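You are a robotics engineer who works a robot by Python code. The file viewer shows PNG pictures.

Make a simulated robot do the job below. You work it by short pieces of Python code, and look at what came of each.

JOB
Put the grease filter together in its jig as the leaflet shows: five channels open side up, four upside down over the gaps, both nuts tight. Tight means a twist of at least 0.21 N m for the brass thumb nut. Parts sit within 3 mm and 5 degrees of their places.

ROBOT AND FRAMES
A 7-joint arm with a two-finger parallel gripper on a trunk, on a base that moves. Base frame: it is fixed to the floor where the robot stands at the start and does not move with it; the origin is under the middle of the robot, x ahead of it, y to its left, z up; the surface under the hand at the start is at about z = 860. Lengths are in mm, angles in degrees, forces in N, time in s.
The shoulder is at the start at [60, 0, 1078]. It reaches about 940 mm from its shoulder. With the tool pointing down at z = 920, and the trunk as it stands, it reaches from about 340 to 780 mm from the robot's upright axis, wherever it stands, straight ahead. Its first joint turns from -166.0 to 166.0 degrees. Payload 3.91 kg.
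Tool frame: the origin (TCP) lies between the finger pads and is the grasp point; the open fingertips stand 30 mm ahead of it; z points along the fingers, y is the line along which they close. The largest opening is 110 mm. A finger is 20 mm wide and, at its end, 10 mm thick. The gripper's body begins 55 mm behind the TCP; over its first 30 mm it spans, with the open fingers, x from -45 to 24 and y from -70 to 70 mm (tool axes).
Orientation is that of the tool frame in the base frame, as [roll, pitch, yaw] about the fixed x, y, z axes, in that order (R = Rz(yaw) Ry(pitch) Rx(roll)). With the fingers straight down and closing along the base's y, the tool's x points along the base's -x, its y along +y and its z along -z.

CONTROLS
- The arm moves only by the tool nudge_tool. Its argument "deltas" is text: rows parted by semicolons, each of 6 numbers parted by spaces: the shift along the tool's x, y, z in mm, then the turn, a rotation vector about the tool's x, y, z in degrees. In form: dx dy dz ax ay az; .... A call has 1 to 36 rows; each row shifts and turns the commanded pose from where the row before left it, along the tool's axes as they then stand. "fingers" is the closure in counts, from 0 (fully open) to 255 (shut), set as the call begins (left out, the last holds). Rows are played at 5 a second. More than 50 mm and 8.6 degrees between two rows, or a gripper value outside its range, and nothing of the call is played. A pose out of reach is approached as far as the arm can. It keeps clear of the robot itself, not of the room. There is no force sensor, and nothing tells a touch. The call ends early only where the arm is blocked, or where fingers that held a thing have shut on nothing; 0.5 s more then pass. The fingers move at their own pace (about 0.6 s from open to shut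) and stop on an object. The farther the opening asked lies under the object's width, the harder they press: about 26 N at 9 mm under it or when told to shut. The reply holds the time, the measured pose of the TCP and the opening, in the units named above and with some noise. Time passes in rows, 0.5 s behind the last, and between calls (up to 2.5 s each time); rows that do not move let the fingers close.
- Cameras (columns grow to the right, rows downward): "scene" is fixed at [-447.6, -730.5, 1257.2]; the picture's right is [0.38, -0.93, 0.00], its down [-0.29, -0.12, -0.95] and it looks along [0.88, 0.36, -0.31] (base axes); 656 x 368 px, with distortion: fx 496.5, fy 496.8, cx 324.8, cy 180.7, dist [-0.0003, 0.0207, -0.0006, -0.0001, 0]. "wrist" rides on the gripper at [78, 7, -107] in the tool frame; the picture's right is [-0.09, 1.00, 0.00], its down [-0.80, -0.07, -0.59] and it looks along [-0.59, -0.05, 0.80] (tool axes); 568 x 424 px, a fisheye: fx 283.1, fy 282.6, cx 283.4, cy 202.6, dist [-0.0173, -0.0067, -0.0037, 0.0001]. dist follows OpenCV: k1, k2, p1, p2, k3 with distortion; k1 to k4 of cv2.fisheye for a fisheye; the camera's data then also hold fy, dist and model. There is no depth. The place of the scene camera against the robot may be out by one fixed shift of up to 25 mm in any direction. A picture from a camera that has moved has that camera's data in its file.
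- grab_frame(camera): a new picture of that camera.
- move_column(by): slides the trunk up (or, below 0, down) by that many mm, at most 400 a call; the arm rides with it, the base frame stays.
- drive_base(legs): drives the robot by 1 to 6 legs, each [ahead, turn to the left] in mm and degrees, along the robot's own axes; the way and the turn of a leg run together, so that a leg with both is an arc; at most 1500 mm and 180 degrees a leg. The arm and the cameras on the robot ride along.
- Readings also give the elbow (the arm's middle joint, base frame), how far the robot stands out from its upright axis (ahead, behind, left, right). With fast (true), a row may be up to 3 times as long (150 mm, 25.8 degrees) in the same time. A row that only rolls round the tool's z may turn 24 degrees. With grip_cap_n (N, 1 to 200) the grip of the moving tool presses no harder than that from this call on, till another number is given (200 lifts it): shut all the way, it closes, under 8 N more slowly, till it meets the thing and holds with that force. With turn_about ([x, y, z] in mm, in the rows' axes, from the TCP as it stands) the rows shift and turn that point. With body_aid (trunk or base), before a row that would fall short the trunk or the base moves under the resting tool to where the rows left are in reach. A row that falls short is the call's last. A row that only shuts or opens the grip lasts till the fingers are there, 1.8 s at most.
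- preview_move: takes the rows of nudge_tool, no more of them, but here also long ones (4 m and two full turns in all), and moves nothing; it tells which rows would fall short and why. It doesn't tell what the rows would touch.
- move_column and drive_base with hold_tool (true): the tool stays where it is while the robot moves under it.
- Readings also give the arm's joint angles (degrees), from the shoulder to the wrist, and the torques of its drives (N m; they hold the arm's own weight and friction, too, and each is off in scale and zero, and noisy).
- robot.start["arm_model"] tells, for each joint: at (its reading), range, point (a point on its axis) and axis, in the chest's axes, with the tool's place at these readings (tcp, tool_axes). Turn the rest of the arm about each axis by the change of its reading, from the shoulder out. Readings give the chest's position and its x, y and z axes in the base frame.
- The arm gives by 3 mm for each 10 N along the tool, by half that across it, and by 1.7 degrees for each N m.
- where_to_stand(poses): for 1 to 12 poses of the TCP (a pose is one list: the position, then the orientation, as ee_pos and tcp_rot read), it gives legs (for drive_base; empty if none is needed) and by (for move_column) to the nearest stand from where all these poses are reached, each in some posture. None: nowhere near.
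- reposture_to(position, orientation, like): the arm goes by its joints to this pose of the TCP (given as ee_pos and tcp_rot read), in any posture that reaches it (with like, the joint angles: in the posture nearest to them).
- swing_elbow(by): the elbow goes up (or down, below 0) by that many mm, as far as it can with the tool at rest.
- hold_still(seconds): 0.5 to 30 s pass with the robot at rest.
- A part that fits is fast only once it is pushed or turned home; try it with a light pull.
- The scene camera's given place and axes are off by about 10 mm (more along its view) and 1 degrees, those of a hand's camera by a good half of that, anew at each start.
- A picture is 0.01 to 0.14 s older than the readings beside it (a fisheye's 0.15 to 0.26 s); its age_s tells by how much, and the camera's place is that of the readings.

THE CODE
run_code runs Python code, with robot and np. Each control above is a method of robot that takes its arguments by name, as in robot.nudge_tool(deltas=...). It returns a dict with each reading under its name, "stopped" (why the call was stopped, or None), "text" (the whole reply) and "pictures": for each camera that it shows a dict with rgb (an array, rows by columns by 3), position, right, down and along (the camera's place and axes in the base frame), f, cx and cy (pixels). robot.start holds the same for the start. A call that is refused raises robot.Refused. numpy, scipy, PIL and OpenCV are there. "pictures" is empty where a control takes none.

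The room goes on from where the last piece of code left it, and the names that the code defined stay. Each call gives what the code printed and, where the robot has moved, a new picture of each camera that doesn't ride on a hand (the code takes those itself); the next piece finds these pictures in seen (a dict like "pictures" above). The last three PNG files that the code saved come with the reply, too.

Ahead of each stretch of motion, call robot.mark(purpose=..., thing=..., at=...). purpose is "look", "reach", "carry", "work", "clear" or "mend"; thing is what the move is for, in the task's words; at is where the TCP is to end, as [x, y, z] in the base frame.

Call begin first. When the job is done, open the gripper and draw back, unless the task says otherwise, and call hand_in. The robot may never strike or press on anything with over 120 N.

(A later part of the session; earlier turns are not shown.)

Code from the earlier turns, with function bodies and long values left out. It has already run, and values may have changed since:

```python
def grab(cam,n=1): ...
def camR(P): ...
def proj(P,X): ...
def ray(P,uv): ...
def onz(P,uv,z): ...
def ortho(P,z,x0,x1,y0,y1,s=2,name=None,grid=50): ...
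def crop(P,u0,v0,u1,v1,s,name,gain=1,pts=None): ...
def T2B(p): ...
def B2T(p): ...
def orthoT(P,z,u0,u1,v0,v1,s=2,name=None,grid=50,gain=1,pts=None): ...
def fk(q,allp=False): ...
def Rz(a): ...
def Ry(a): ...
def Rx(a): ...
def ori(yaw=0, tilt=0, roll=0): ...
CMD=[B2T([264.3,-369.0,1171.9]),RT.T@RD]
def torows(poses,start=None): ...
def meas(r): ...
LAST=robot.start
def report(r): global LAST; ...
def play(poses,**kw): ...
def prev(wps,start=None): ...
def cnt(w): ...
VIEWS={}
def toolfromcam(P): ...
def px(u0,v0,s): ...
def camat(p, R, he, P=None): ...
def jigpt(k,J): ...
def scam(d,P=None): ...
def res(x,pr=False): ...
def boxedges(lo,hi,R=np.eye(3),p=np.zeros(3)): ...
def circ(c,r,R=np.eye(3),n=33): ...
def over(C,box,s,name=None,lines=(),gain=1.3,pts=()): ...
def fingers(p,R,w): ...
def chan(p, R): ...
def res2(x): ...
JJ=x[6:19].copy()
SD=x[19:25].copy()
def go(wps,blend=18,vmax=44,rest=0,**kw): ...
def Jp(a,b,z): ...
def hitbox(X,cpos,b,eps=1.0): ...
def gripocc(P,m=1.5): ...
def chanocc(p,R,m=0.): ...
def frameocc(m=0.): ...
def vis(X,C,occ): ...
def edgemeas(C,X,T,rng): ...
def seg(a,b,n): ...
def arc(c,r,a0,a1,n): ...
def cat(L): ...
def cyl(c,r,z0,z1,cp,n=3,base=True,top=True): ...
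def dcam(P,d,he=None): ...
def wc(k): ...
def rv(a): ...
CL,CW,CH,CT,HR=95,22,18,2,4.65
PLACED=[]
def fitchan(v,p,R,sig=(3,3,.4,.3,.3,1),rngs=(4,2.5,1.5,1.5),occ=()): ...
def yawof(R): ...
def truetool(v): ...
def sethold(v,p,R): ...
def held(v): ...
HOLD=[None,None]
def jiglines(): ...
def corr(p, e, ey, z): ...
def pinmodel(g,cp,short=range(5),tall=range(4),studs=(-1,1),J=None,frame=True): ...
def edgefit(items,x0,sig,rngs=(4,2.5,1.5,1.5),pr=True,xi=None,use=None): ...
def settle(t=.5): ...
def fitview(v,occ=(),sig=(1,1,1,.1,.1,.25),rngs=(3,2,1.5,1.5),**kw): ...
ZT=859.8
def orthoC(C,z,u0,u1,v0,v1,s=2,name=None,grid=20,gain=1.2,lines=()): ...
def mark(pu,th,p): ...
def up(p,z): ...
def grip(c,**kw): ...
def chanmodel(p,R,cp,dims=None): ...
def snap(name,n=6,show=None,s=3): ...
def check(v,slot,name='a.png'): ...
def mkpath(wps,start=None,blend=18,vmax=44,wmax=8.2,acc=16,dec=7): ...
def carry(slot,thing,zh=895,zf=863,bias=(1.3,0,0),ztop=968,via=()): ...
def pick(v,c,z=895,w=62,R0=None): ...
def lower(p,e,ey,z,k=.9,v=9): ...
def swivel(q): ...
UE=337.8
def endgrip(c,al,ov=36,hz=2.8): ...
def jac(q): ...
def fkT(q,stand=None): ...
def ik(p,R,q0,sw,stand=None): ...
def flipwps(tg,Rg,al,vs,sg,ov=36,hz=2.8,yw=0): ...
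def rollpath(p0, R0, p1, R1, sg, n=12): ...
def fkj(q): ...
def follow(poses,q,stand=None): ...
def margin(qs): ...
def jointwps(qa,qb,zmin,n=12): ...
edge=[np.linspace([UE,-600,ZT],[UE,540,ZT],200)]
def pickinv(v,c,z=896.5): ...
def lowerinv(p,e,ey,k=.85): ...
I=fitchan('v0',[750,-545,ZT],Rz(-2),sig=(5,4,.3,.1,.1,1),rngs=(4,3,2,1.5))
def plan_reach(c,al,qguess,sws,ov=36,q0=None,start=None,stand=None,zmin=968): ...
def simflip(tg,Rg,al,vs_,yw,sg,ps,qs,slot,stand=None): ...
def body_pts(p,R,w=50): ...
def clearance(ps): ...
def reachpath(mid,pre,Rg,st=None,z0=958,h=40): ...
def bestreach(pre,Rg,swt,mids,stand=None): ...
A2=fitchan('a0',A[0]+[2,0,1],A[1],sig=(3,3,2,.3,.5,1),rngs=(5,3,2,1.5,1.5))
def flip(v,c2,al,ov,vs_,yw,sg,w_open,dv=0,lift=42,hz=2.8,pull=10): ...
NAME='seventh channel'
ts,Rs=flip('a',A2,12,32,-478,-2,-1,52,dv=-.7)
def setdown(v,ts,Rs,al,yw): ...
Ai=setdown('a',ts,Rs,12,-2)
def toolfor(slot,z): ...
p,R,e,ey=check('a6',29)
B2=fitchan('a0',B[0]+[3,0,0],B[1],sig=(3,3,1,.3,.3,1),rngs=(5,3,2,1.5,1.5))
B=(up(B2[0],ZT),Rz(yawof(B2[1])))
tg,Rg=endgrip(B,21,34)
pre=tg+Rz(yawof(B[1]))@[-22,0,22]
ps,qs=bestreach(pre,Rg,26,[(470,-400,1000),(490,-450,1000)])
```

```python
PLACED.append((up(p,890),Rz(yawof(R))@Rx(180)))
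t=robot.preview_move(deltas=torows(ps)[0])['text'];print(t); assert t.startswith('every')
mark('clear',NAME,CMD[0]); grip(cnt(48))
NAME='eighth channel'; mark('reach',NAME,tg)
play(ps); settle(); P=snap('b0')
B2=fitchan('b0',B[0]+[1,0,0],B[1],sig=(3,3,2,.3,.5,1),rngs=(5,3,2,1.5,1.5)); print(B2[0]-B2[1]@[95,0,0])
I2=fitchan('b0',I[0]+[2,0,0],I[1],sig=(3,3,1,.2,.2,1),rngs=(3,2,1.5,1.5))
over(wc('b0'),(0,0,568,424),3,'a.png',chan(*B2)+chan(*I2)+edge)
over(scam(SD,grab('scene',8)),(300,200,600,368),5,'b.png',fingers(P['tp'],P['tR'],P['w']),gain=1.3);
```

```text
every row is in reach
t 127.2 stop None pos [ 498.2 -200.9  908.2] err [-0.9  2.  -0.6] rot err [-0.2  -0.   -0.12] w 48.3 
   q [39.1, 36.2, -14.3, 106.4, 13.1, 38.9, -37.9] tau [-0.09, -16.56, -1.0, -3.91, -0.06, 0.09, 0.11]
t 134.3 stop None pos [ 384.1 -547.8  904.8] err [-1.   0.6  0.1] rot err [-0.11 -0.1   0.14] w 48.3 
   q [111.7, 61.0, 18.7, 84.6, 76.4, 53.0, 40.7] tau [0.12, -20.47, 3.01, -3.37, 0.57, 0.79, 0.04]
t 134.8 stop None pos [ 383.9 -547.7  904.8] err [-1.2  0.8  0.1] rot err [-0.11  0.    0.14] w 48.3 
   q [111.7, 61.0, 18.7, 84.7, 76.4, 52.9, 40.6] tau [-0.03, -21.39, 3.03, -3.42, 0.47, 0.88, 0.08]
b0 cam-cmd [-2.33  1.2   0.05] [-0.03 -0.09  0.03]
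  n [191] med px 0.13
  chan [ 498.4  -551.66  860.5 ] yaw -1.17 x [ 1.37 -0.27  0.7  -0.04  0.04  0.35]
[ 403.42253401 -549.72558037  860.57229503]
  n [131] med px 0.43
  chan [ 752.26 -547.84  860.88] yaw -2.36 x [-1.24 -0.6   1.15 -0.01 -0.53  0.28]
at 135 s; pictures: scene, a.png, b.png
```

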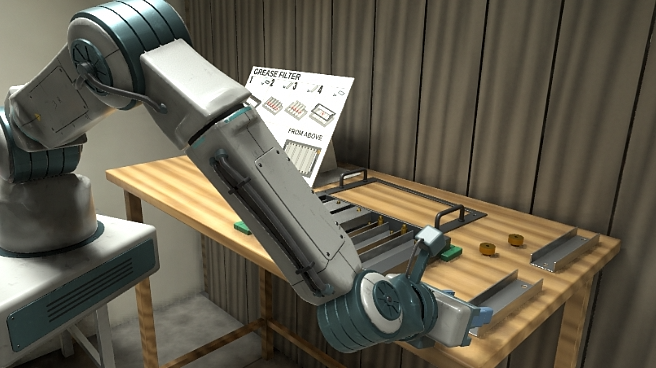

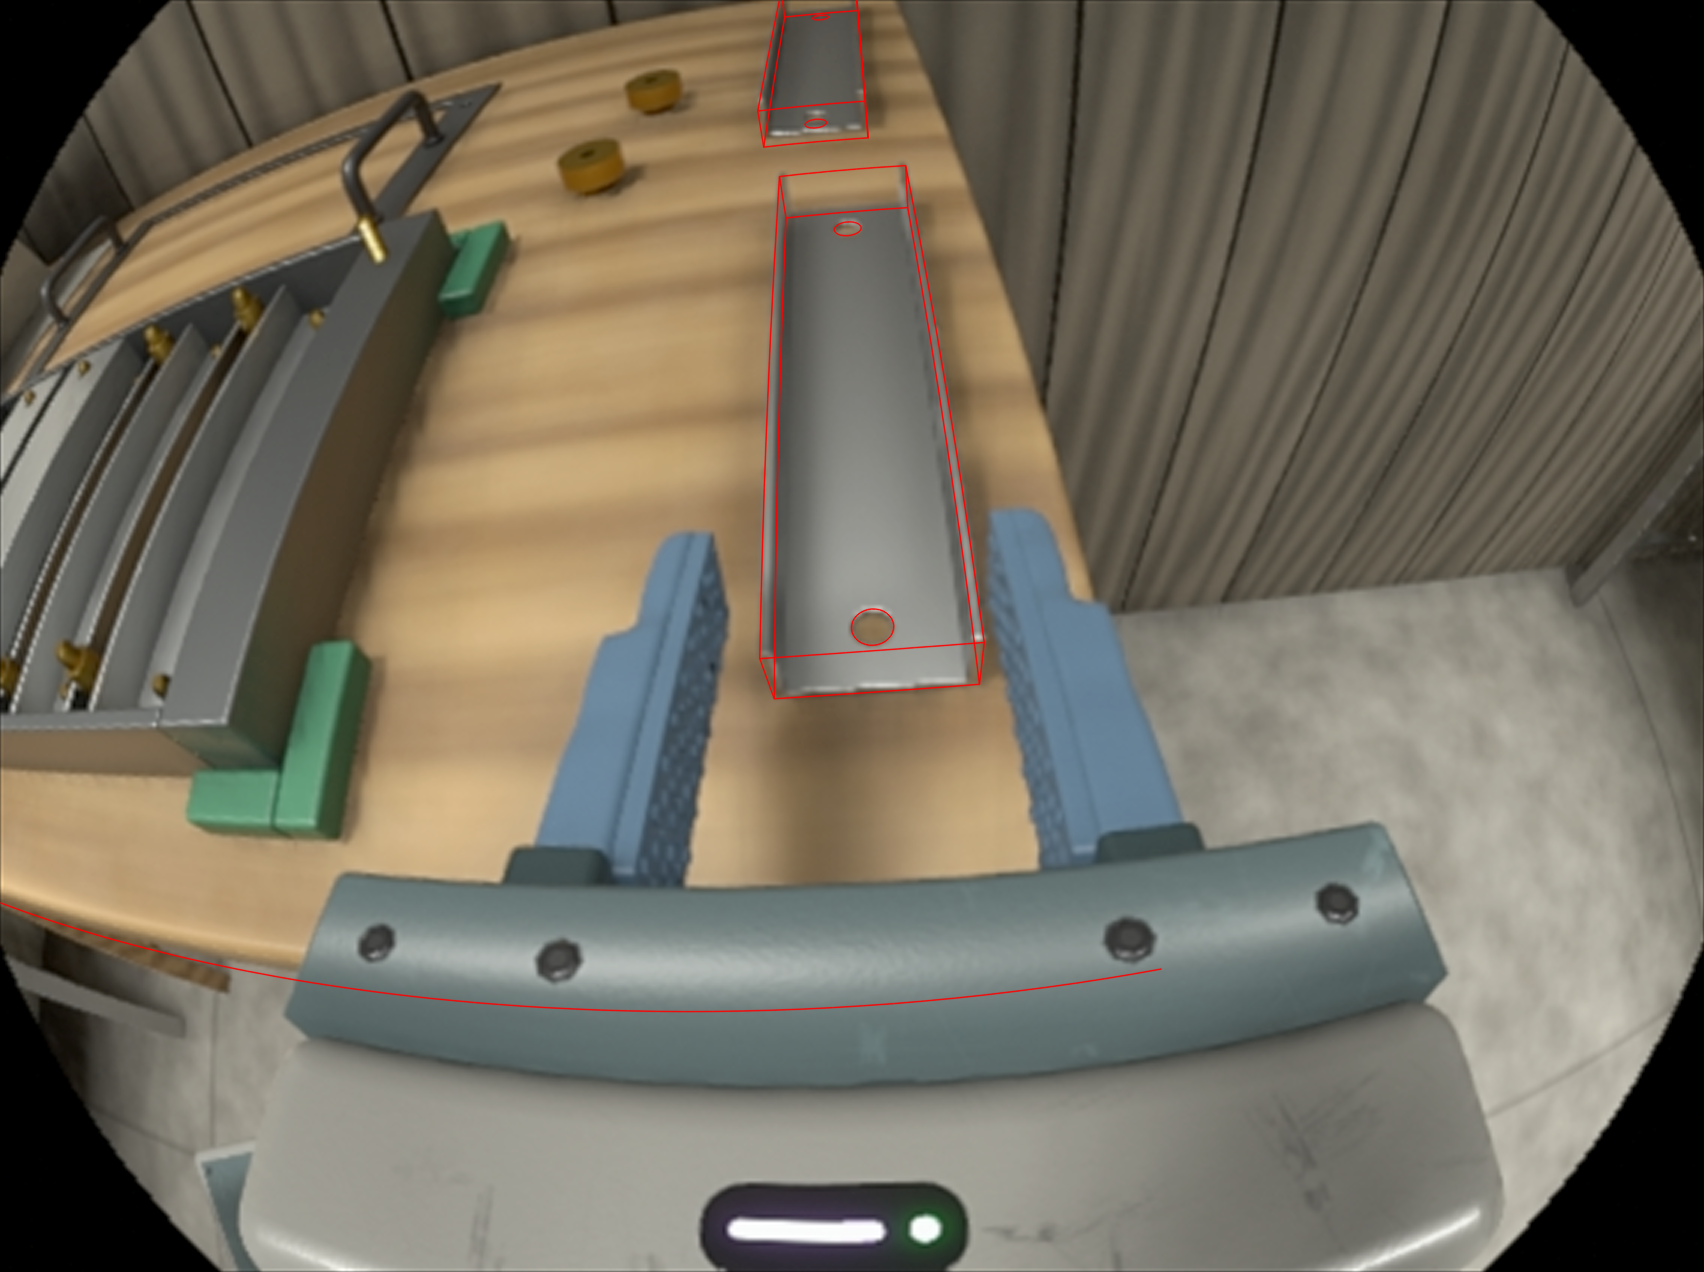

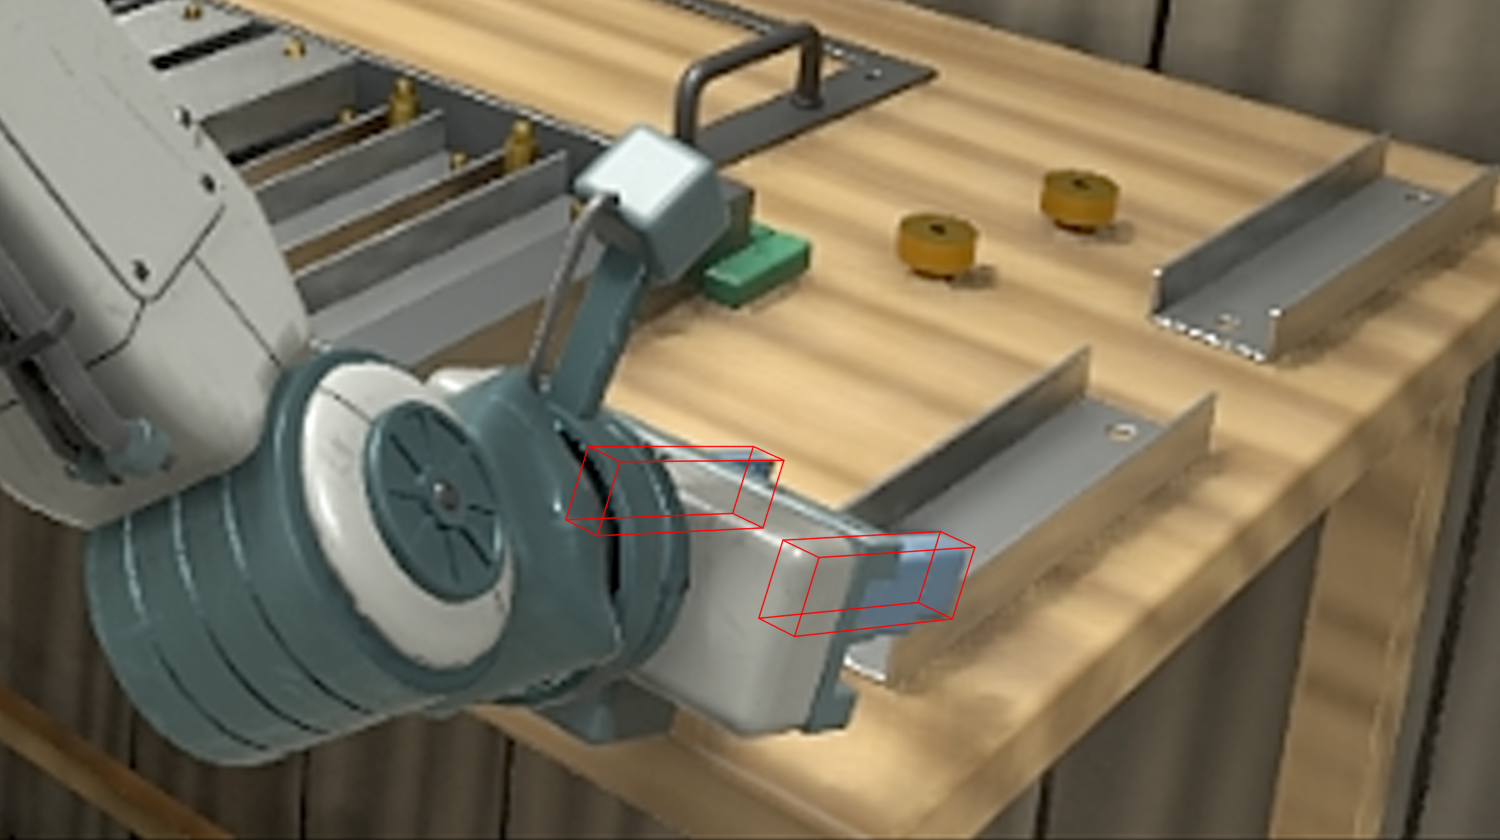

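```python
def tableclear(ps):
    m=[]
    for a in ps:
        X=np.concatenate(boxedges((-25,-65,-100),(25,65,-52),a[1],a[0])+boxedges((-45,-25,-100),(-24,25,-60),a[1],a[0])+boxedges((60,-15,-135),(115,30,-80),a[1],a[0])+boxedges((-50,-55,-255),(50,55,-150),a[1],a[0]))
        d=np.linalg.norm(np.maximum(np.maximum([UE,-600,825]-X,X-[900,540,860]),0),axis=1).min();d2=np.linalg.norm(np.maximum(np.maximum([385,-406,0]-X,X-[592,-58,897]),0),axis=1).min();m.append(min(d,d2))
    return np.round(m)
l=tg+[-35,0,45];ts,Rs=flipwps(tg,Rg,21,-515,-1,yw=-2)
c=tableclear(mkpath([(l,Rg)]+rollpath(l,Rg,ts+[0,0,62],Rs,-1)+[(ts,Rs)],blend=8,start=(tg,Rg)));print(c); assert c[2:].min()>15
ts,Rs=flip('b',B2,21,33,-515,-2,-1,62,lift=45,pull=35)
```

```text
[13. 39. 60. 55. 50. 46. 44. 43. 42. 40. 37. 37. 39. 42. 44. 40. 43. 47. 50. 54. 57. 64. 71. 78. 79. 78. 78. 78. 79.]
[ 409.11589864 -550.22569831  883.04019482]
t 136.3 stop None pos [ 409.  -549.1  883.3] err [-0.1  1.1  0.3] rot err [-0.07  0.   -0.22] w 62.6 
   q [109.4, 64.5, 19.0, 81.4, 77.3, 51.3, 40.2] tau [-0.71, -21.33, 3.24, -3.8, 0.56, 0.81, 0.04]
t 137.2 stop None pos [ 407.  -550.7  884.8] err [-2.2 -0.5  1.8] rot err [-0.11  0.    0.09] w 43.7 
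   q [109.3, 64.5, 18.8, 81.0, 76.8, 51.8, 40.7] tau [0.41, -20.7, 3.46, -3.73, 0.58, 1.02, 0.04]
b1 cam-cmd [-2.29  1.67  0.78] [-0.12 -0.08  0.16]
  n [168] med px 0.13
  chan [ 496.95 -550.95  861.11] yaw -1.13 x [-1.45  0.71  0.61 -0.02  0.01  0.04]
28 every row is in reach [ 42.  38. 120.  43.  53.  20.  11.]
t 143.2 stop None pos [ 294.6 -513.4  874.4] err [-1.3  1.6 -0.5] rot err [ 0.11 -0.    0.12] w 43.7 
   q [120.4, 80.3, 17.6, 82.0, 89.2, 94.2, -161.0] tau [0.22, -21.28, 3.65, -2.05, 0.31, 1.37, 0.09]
b2 cam-cmd [-2.28  1.17 -0.11] [ 0.08 -0.12  0.06]
at 143 s; pictures: scene, a.png, b.png
```

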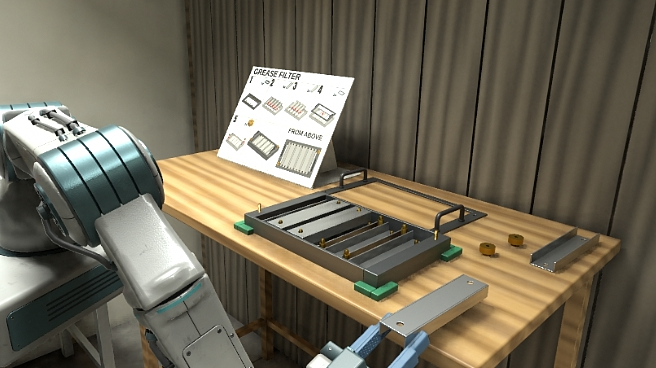

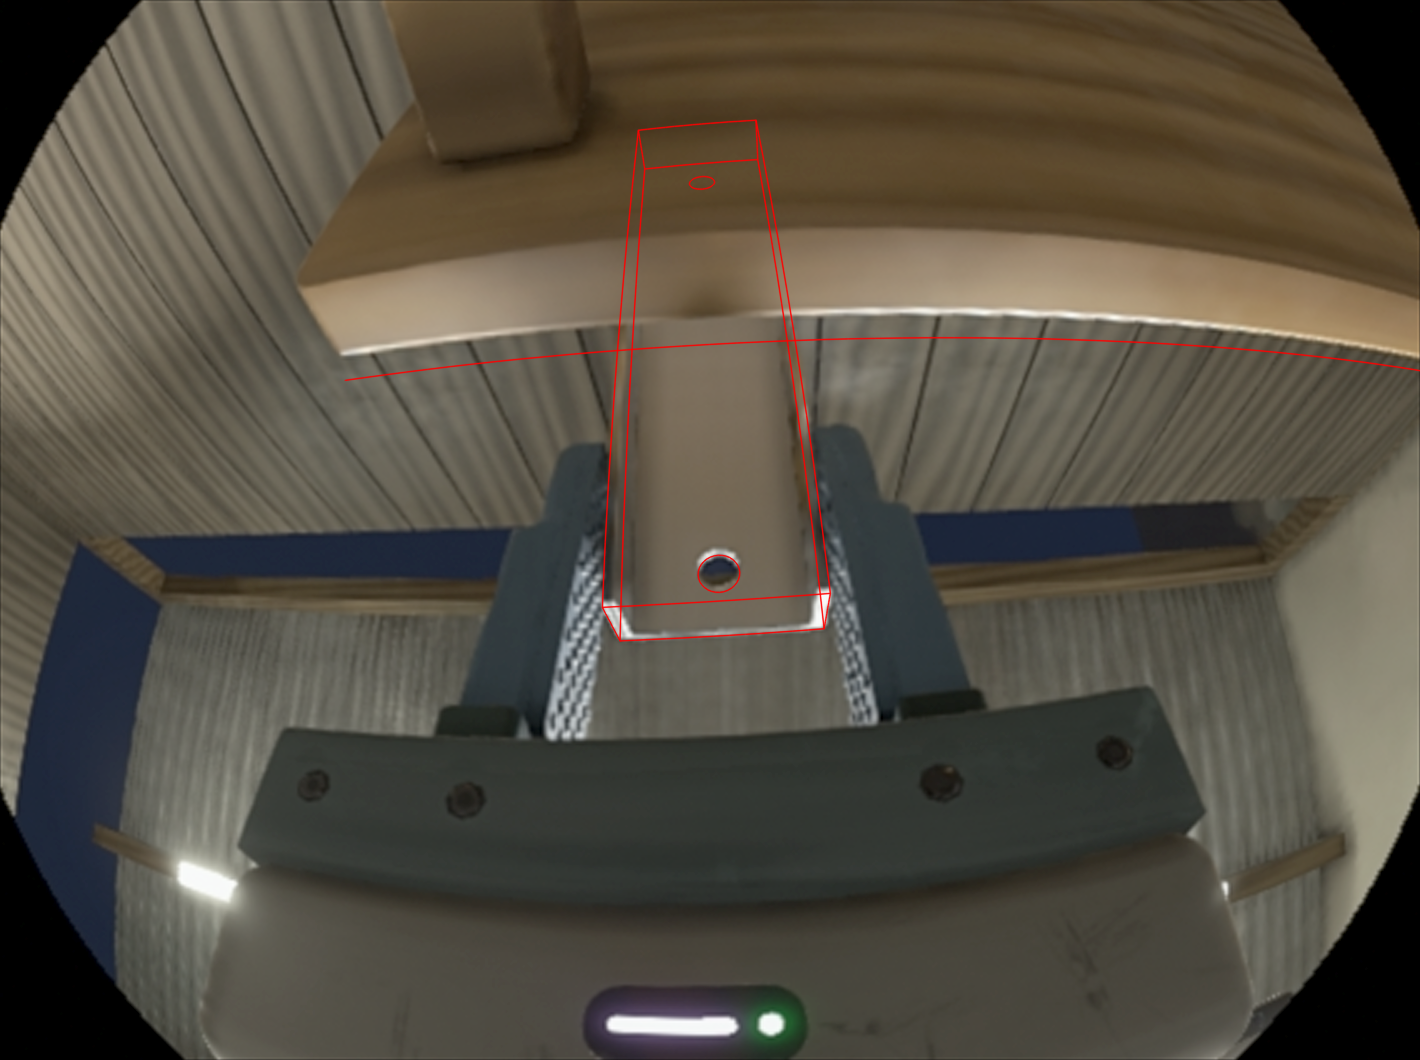

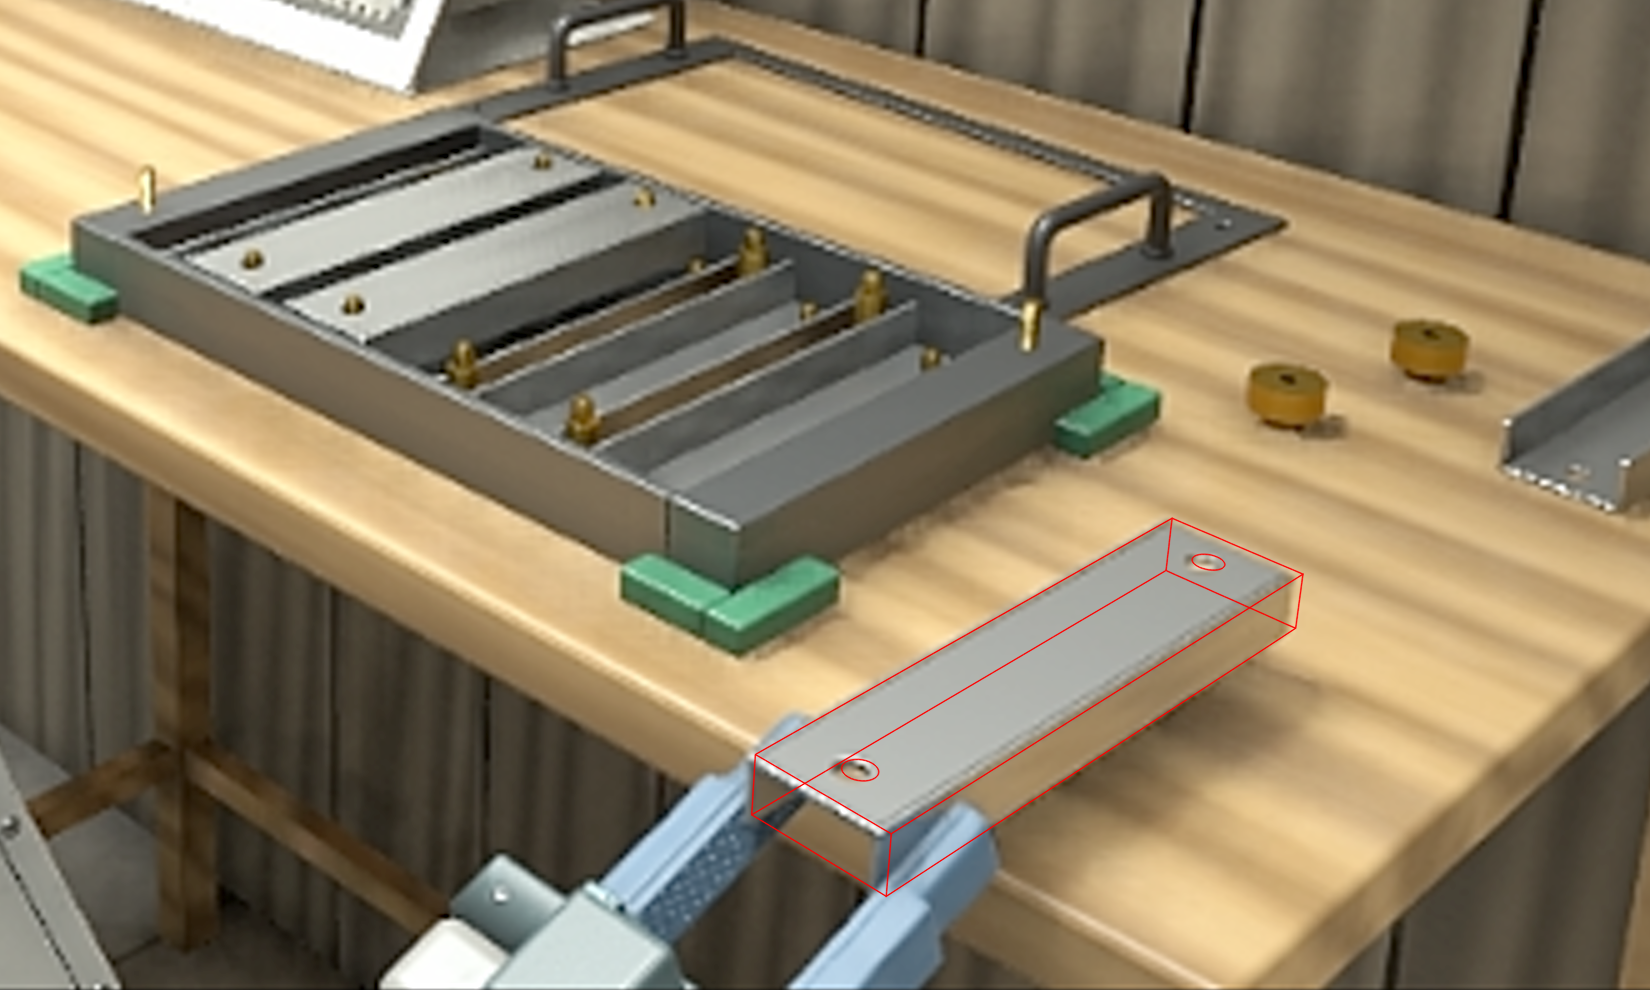

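```python
Bi=setdown('b',ts,Rs,21,-2)
pickinv('b4',Bi)
JJ[1]+=1.0
carry(-29,NAME,zh=912,zf=890,bias=(1.3,-.3,0),ztop=962)
p,R,e,ey=check('b5',-29)
```

```text
[ 295.81292784 -515.          854.83462338]
t 144.3 stop None pos [ 294.2 -514.4  856. ] err [-1.6  0.6  1.2] rot err [ 0.14 -0.2  -0.07] w 43.7 
   q [120.1, 83.0, 17.3, 79.3, 88.8, 94.6, -161.0] tau [-0.31, -20.55, 3.55, -1.81, 0.29, 1.25, 0.07]
t 144.8 stop None pos [ 294.1 -514.4  855.9] err [-1.7  0.6  1.1] rot err [ 0.07 -0.1   0.11] w 62.6 
   q [120.1, 83.0, 17.3, 79.4, 88.7, 94.6, -161.1] tau [-0.11, -20.22, 3.4, -1.97, 0.26, 1.16, 0.08]
t 148.8 stop None pos [ 390.  -518.3  924. ] err [-1.   0.2 -1. ] rot err [-0.2  -0.09 -0.  ] w 62.6 
   q [64.3, 55.3, -31.8, 71.1, 29.6, 61.2, -73.6] tau [0.26, -21.26, -2.69, -4.29, -0.05, -0.02, 0.04]
t 149.3 stop None pos [ 390.  -518.2  924.1] err [-1.   0.3 -0.9] rot err [-0.21 -0.19 -0.  ] w 62.6 
   q [64.3, 55.3, -31.7, 71.1, 29.6, 61.1, -73.7] tau [-0.15, -21.38, -2.7, -4.29, -0.1, 0.03, 0.07]
b3 cam-cmd [-0.36  0.72 -0.78] [-0.32 -0.2   0.02]
  n [129] med px 0.27
  chan [ 382.82 -517.21  877.15] yaw -2.03 x [ 0.36  0.93 -0.65  0.11 -0.44 -0.03]
t 150.4 stop None pos [ 389.2 -516.6  898.3] err [-2.2  1.   1.8] rot err [-0.21 -0.19  0.03] w 62.6 
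   q [64.6, 57.0, -30.7, 72.4, 30.2, 58.1, -74.3] tau [-0.56, -21.49, -2.77, -4.0, -0.11, -0.07, 0.08]
t 151.4 stop None pos [ 389.3 -516.5  898.3] err [-2.   1.   1.8] rot err [-0.2  -0.09  0.03] w 43.4 
   q [64.6, 57.0, -30.7, 72.4, 30.2, 58.2, -74.2] tau [-0.41, -21.24, -2.98, -4.25, -0.15, -0.02, 0.1]
b4 cam-cmd [-1.25  2.5   1.6 ] [-0.19 -0.05  0.11]
  n [75] med px 0.21
  chan [ 383.03 -516.    877.29] yaw -2.09 x [ 0.16 -0.19 -0.51 -0.13 -0.09 -0.06]
  hold [ 6.69 -0.4  20.9 ]
t 154.3 stop None pos [ 496.9 -259.5  932.9] err [ 0.4  0.3 -0. ] rot err [-0.1  -0.2  -0.04] w 43.4 
   q [32.3, 40.3, -32.7, 100.1, 28.3, 47.8, -55.1] tau [-0.44, -17.25, -2.77, -3.96, -0.21, -0.06, 0.1]
t 154.8 stop None pos [ 496.7 -260.1  932.9] err [ 0.2 -0.2 -0. ] rot err [-0.1  -0.1  -0.04] w 43.4 
   q [32.3, 40.3, -32.7, 100.2, 28.2, 47.8, -55.1] tau [-0.03, -17.33, -2.62, -4.05, -0.14, 0.07, 0.07]
b5 cam-cmd [0.27 0.91 1.08] [ 0.08 -0.14 -0.09]
  n [162] med px 0.16
  view corr [-0.9   0.81 -1.16 -0.14 -0.04 -0.22]
  n [98] med px 0.23
  chan [ 489.28 -259.21  911.08] yaw -0.12 x [ 0.14  0.02 -0.11  0.09 -0.74  0.03]
  to go [-0.73 -0.73  0.  ] 0.16 hold [ 6.55 -0.38 21.01] true-cmd [-0.76  1.03 -0.8 ]
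at 155 s; pictures: scene, b.png, a.png
```

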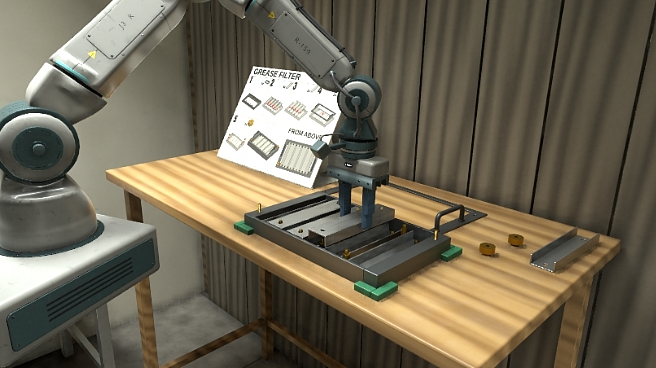

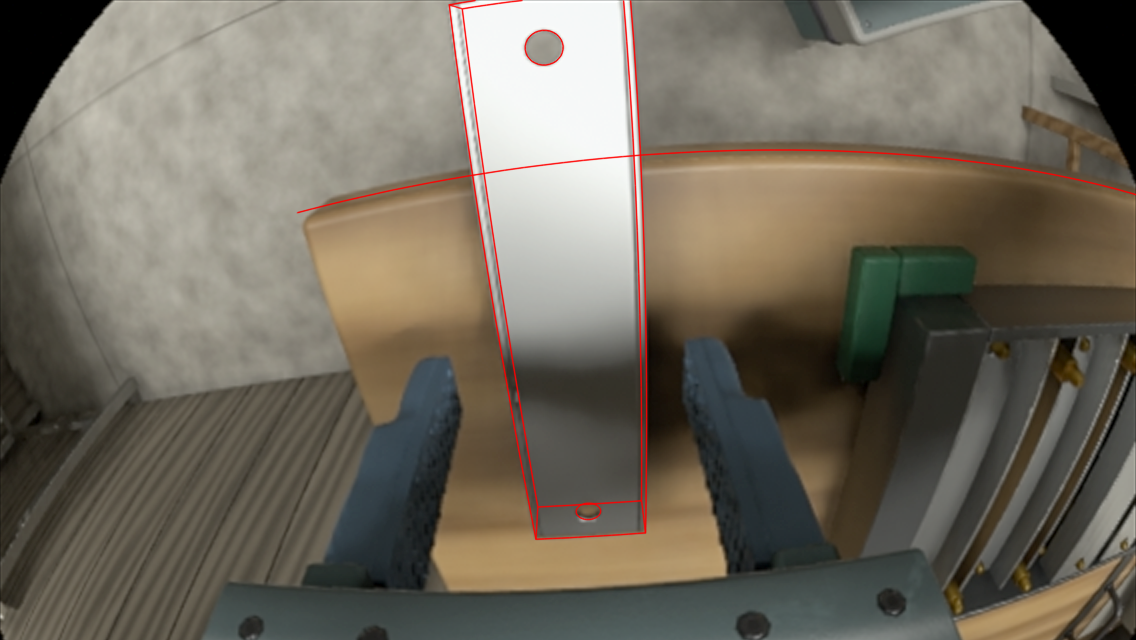

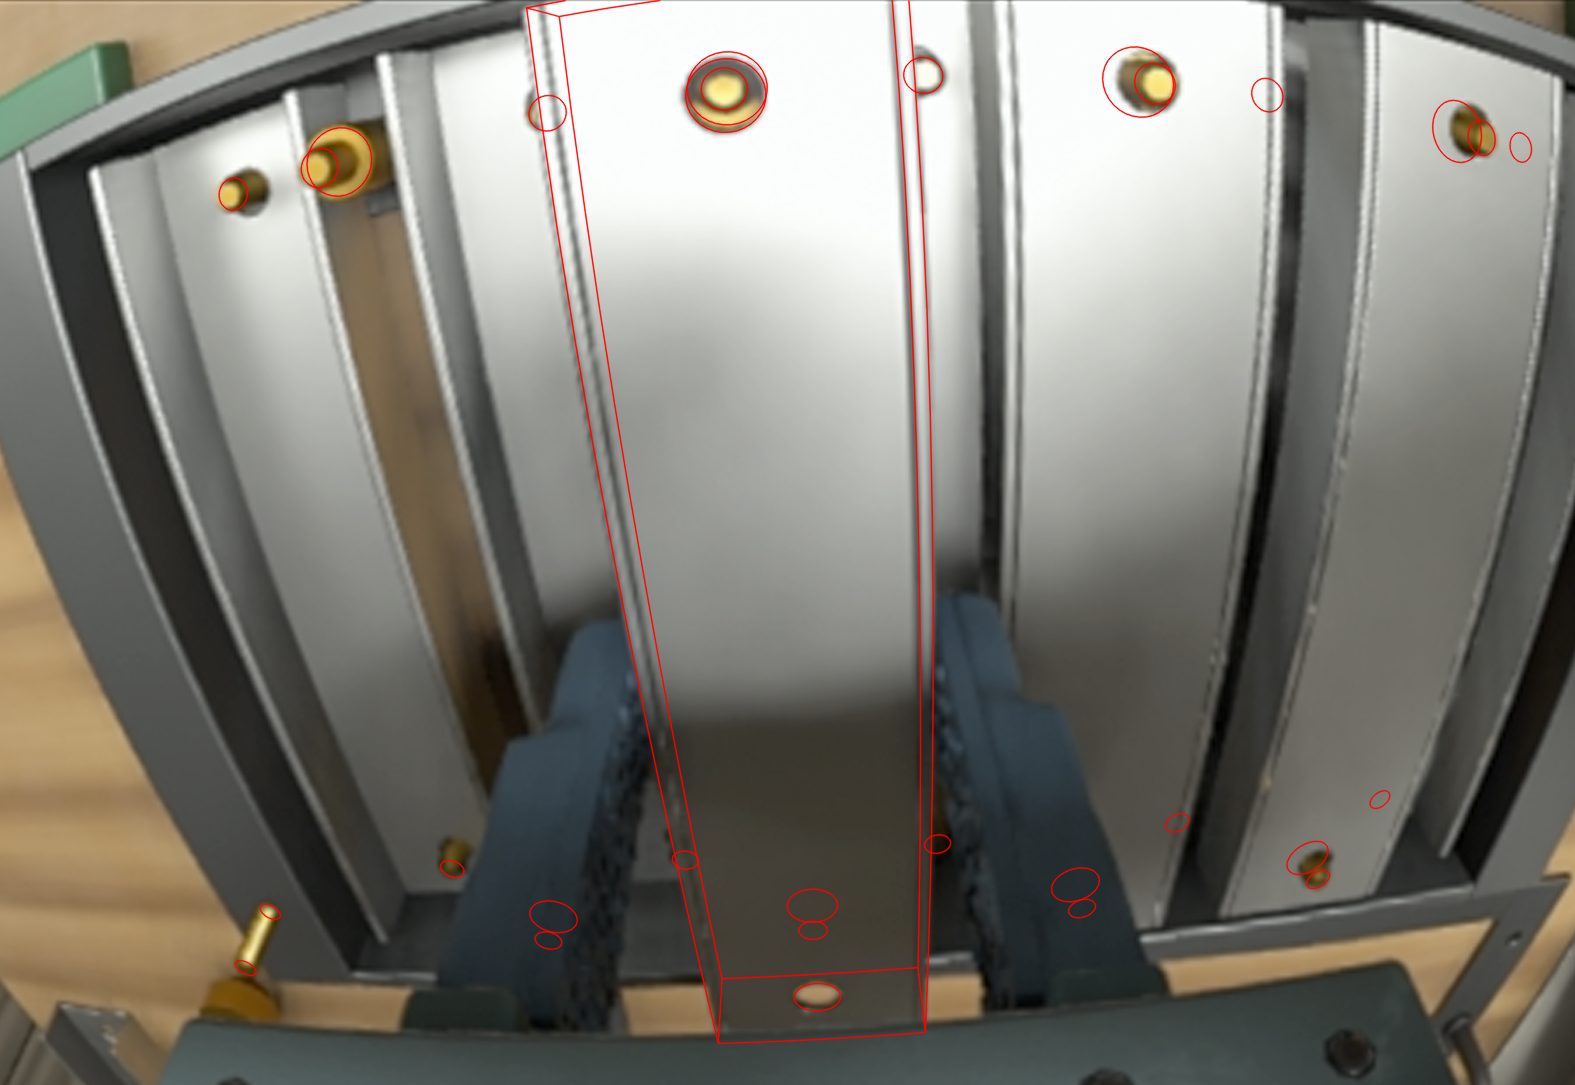

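```python
lowerinv(p,e,ey); p,R,e,ey=check('b6',-29)
over(wc('v0'),(150,0,568,200),4.5,'b.png',[],gain=1.5); over(wc('a3'),(300,0,568,160),6,'c.png',[],gain=1.3)
print(LAST['text'])
```

```text
t 155.8 stop None pos [ 494.3 -259.2  912.6] err [-1.6  1.2  0.9] rot err [-0.1  -0.2  -0.07] w 43.4 
   q [33.2, 41.9, -31.3, 101.0, 29.4, 45.2, -56.2] tau [-0.11, -16.84, -2.22, -3.35, -0.27, 0.47, 0.15]
t 156.3 stop None pos [ 494.3 -259.2  912.6] err [-1.6  1.2  0.9] rot err [-0.1  -0.2  -0.07] w 43.4 
   q [33.2, 41.9, -31.3, 101.0, 29.4, 45.2, -56.2] tau [0.06, -17.16, -2.5, -2.84, -0.25, 0.53, 0.09]
b6 cam-cmd [-1.2   1.77  0.87] [-0.01 -0.21 -0.02]
  n [161] med px 0.22
  view corr [-0.76  0.72 -0.82 -0.14 -0.05 -0.22]
  n [85] med px 0.23
  chan [ 487.74 -258.99  891.14] yaw -0.11 x [-0.01  0.18  0.68  0.14 -0.21 -0.13]
  to go [ 0.82 -0.95  0.  ] 0.14 hold [ 6.56 -0.2  20.33] true-cmd [-1.71  1.7  -0.24]
clock: 156.3
ee_pos: [352.2, -433.0, 912.6]
tcp_rot: [-179.9, 0.2, 157.1]
width: 43.4
joint angles: [33.2, 41.9, -31.3, 101.0, 29.4, 45.2, -56.2]
joint torques: [0.06, -17.16, -2.5, -2.84, -0.25, 0.53, 0.09]
elbow: [282.4, -167.3, 1340.0]
trunk travel left (down, up): [-523.0, 87.0]
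robot x, y, heading: [-2.8, 0.3, -0.2]
stands out: [400.0, 250.0, 258.0, 494.0]
chest position: [0.3, -0.8, 1078.1]
chest axes: [[1.0, 0.0, -0.0002], [0.0, 1.0, 0.0003], [0.0002, -0.0003, 1.0]]
at 156 s; pictures: scene, a.png, b.png, c.png
```

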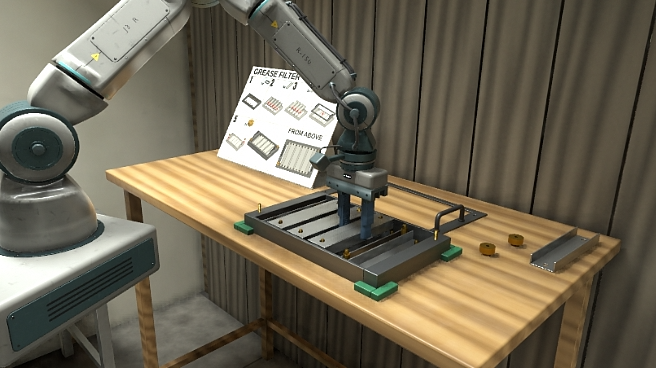

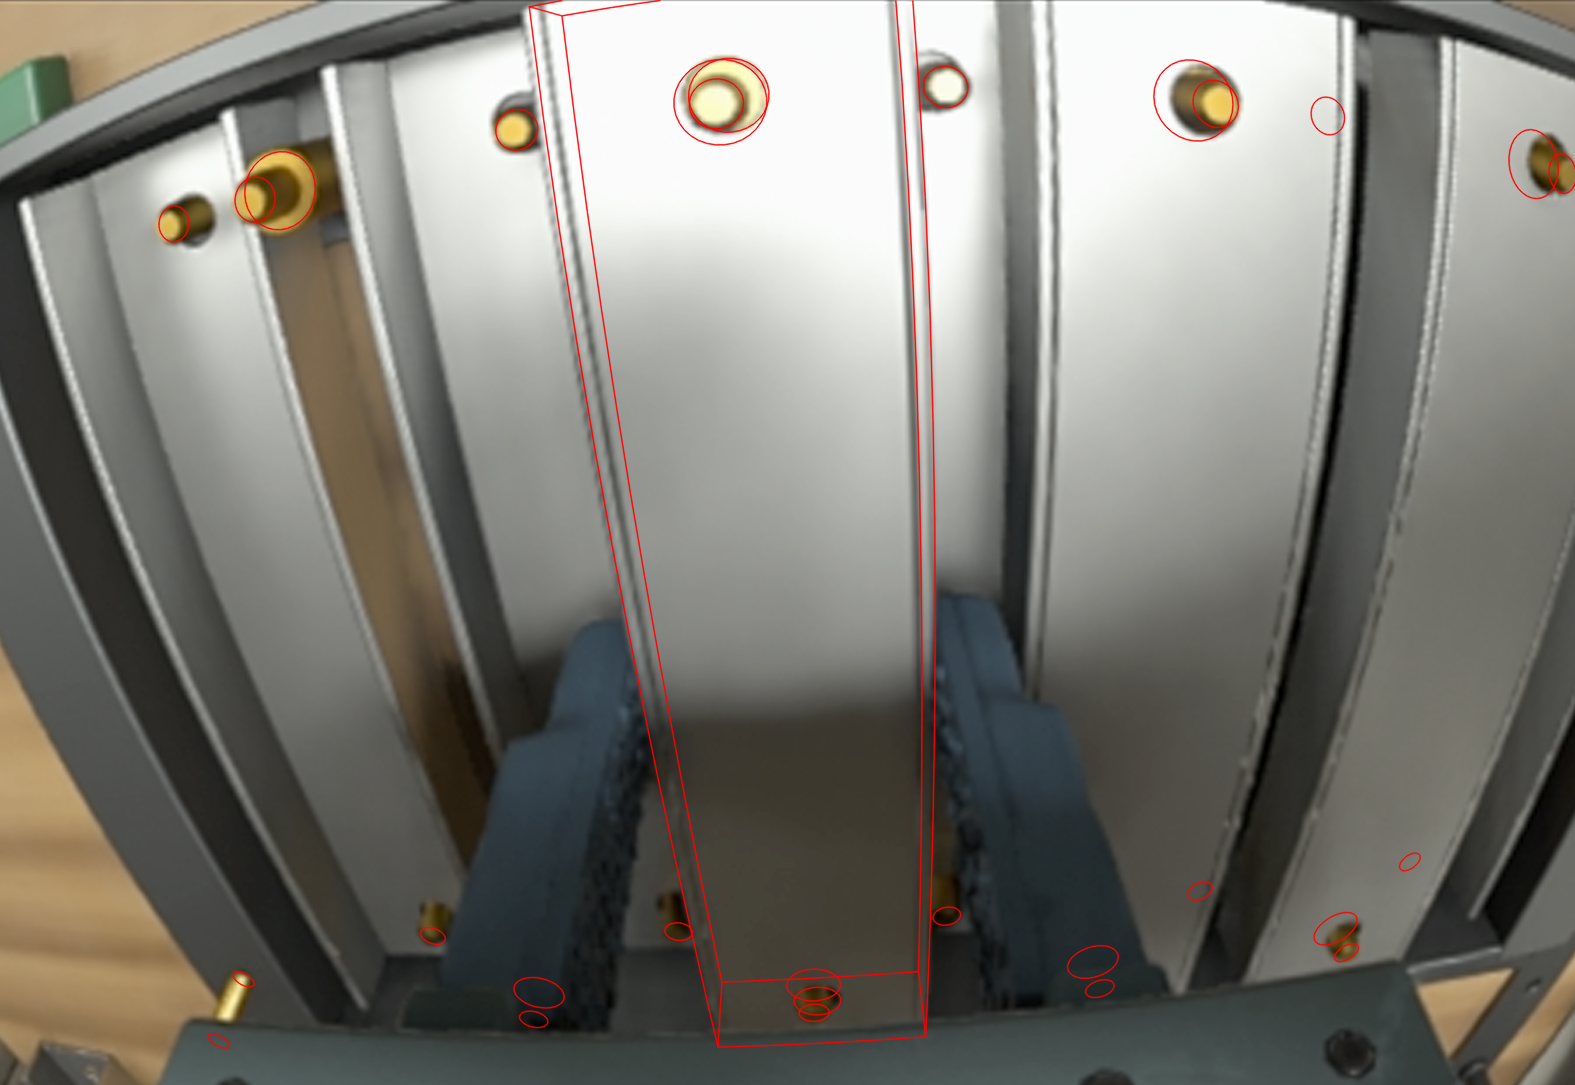

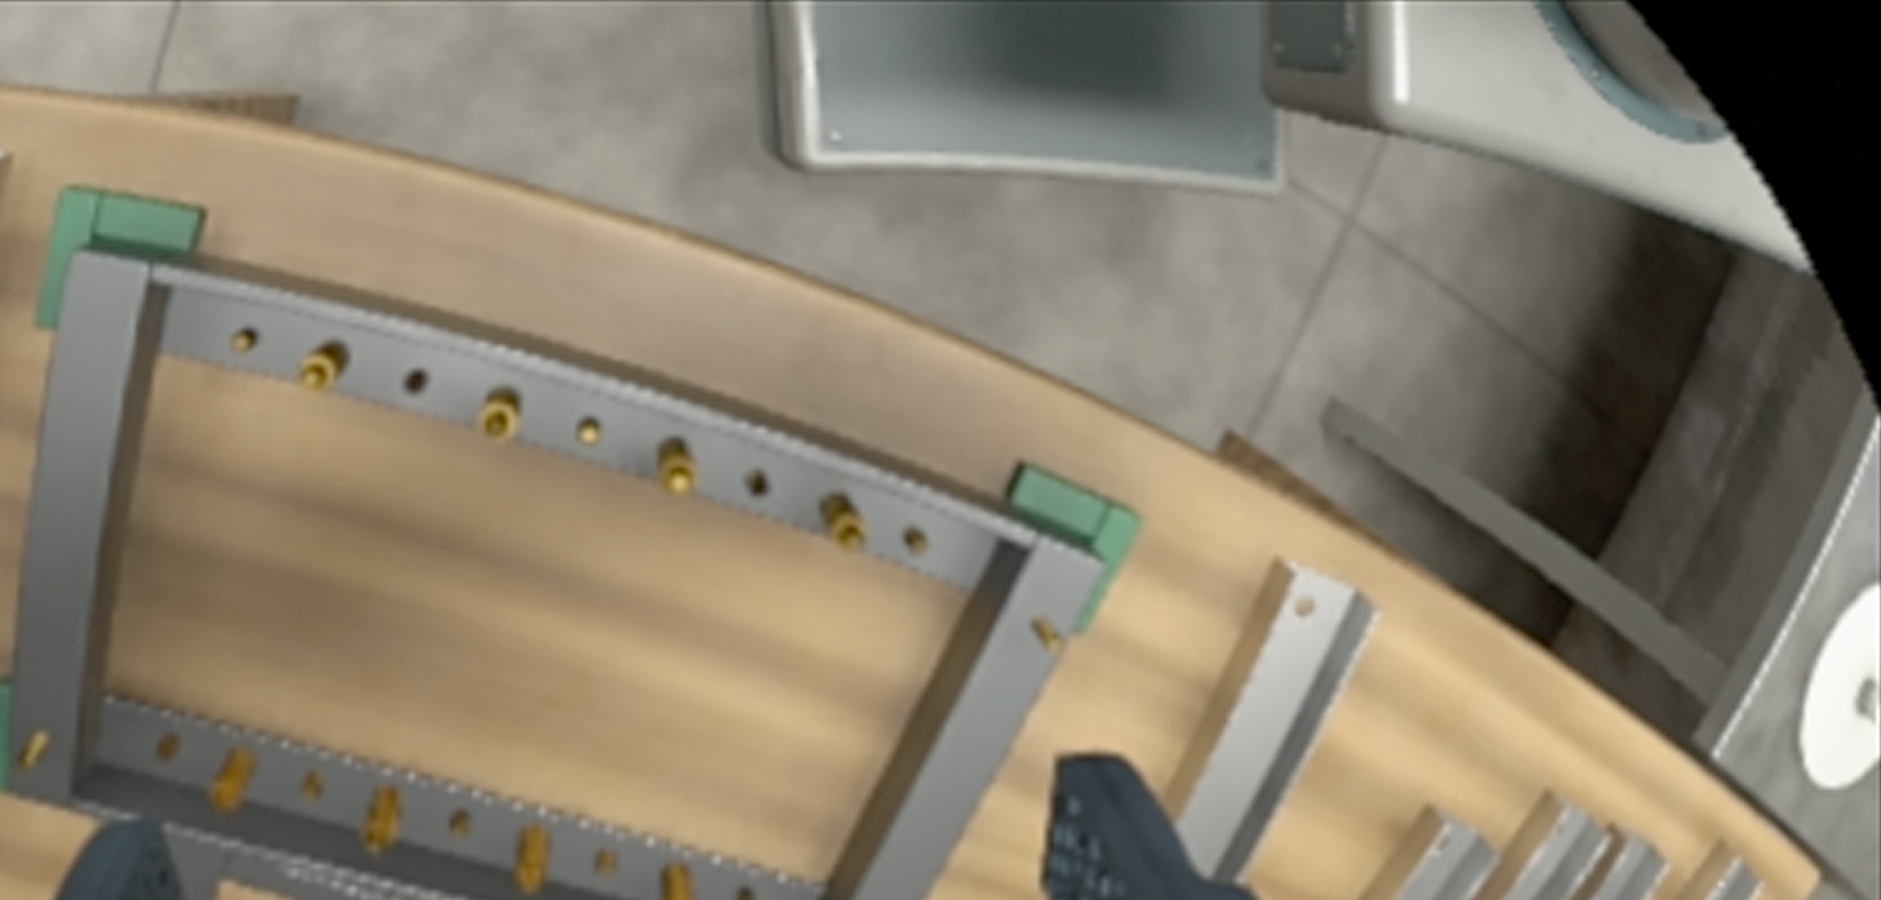

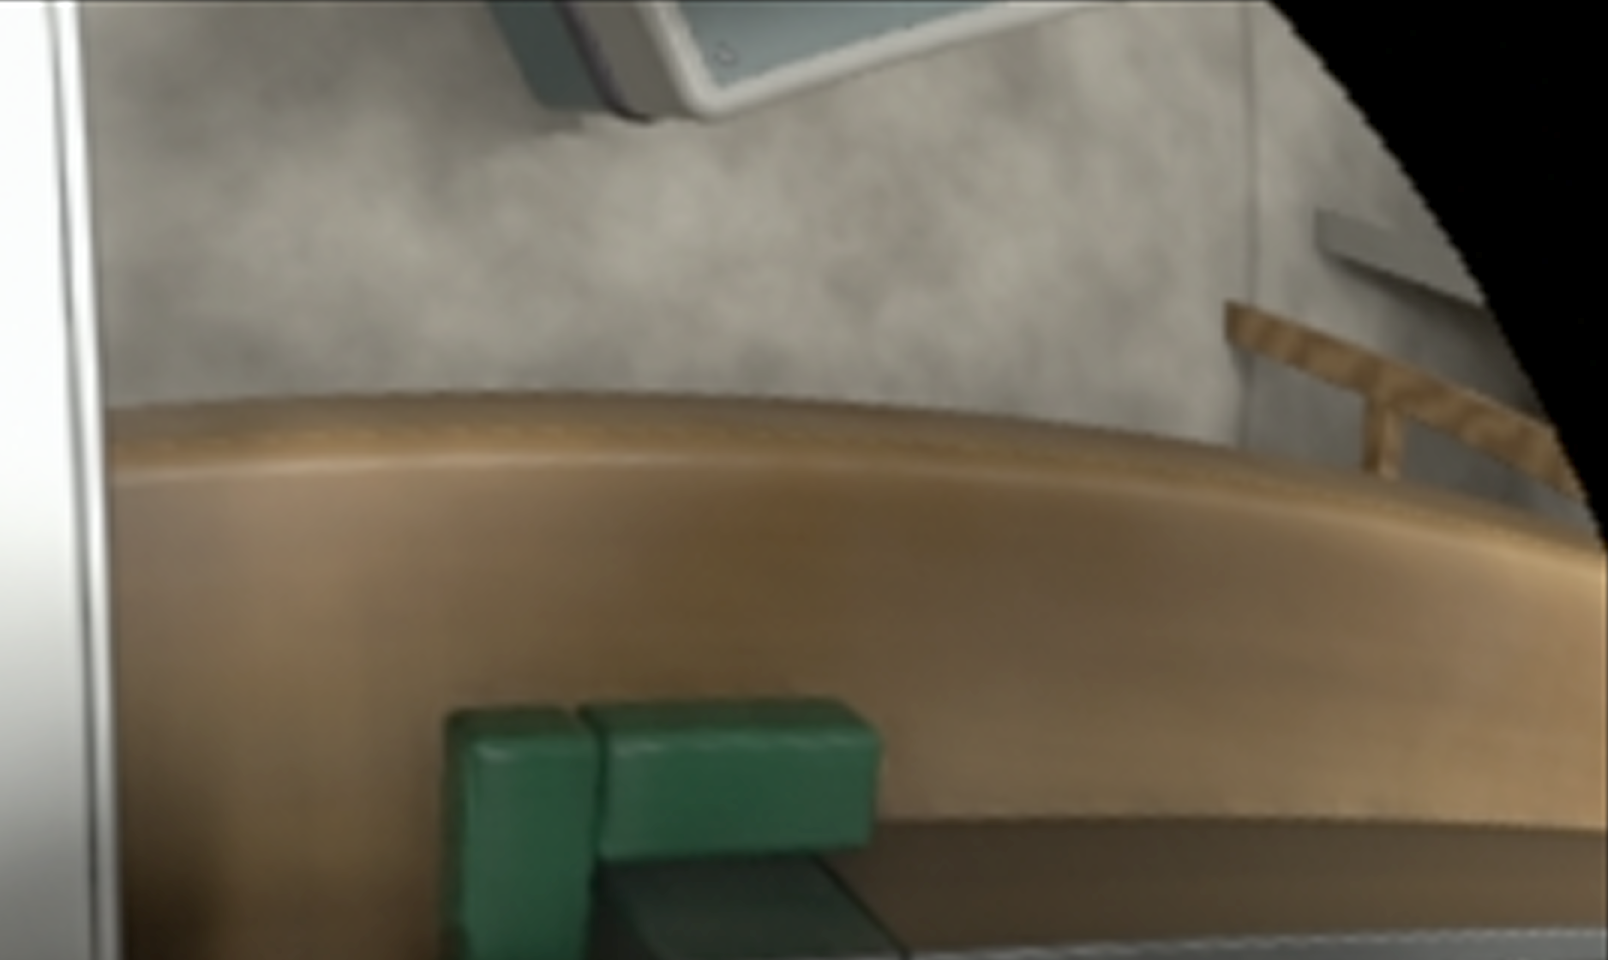

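```python
PLACED.append((up(p,890),Rz(yawof(R))@Rx(180)))
I=(np.array([753,-547.5,ZT]),Rz(-2.5))
tg,Rg=endgrip(I,24,32);pre=tg+Rz(-2.5)@[-22,0,22]
for m in[(560,-400,1000),(520,-450,1000),(580,-470,995)]:
  for o in[(-12,62,25),(-25,60,45),(-10,45,60),(0,35,90),(-30,65,10)]:
    ps=reachpath((m,ori(*o)),pre,Rg);qs=follow(ps,LAST['joint angles']);print(m,o,len(ps),margin(qs),qs[:,5].min().round(),qs[-1].round(),swivel(qs[-1]).round(),round(clearance(ps)))
```

```text
(560, -400, 1000) (-12, 62, 25) 33 [ 85.  45. 114.  42.  48.  65.  58.] 32.0 [78. 73.  1. 51. 87. 46. 65.] 1.0 41
(560, -400, 1000) (-25, 60, 45) 32 [ 84.  45. 114.  39.  31.  65.  75.] 26.0 [79. 73.  3. 51. 85. 45. 65.] 3.0 37
(560, -400, 1000) (-10, 45, 60) 30 [ 91.  45. 114.  47.  66.  61. 106.] 37.0 [ 73.  73. -12.  51.  98.  51.  66.] -11.0 37
(560, -400, 1000) (0, 35, 90) 29 [ 93.  44. 113.  47.  61.  55. 105.] 47.0 [ 71.  74. -17.  51. 103.  53.  66.] -17.0 36
(560, -400, 1000) (-30, 65, 10) 34 [56. 25. 68. 36. 13. 65. 28.] -28.0 [102.  93.  79.  51. 151. -28. -65.] 82.0 42
(520, -450, 1000) (-12, 62, 25) 33 [ 86.  45. 114.  44.  57.  65.  63.] 36.0 [77. 73. -1. 51. 89. 46. 65.] -1.0 41
(520, -450, 1000) (-25, 60, 45) 32 [ 86.  45. 114.  41.  41.  65.  79.] 31.0 [78. 73.  0. 51. 88. 46. 65.] 0.0 37
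(520, -450, 1000) (-10, 45, 60) 30 [ 91.  45. 114.  47.  66.  59. 106.] 43.0 [ 73.  73. -12.  51.  98.  51.  66.] -11.0 37
(520, -450, 1000) (0, 35, 90) 29 [ 93.  44. 113.  47.  62.  52. 105.] 47.0 [ 71.  74. -17.  51. 102.  53.  66.] -16.0 36
(520, -450, 1000) (-30, 65, 10) 34 [ 66.  45. 113.  38.  23.  65.  31.] 8.0 [83. 73. 12. 51. 77. 41. 66.] 11.0 42
(580, -470, 995) (-12, 62, 25) 33 [ 86.  45. 114.  47.  60.  65.  70.] 35.0 [77. 73. -1. 51. 89. 46. 65.] -1.0 39
(580, -470, 995) (-25, 60, 45) 32 [ 86.  45. 114.  47.  44.  65.  86.] 27.0 [78. 73. -0. 51. 88. 46. 65.] -0.0 36
(580, -470, 995) (-10, 45, 60) 30 [ 91.  45. 114.  47.  66.  60. 106.] 43.0 [ 73.  73. -12.  51.  98.  51.  65.] -11.0 36
(580, -470, 995) (0, 35, 90) 29 [ 93.  44. 113.  47.  63.  53. 105.] 47.0 [ 71.  74. -16.  51. 101.  53.  66.] -15.0 35
(580, -470, 995) (-30, 65, 10) 34 [57. 25. 68. 46. 12. 65. 35.] -28.0 [102.  93.  79.  51. 152. -28. -65.] 81.0 40
at 156 s; pictures: none, as the robot has not moved
```

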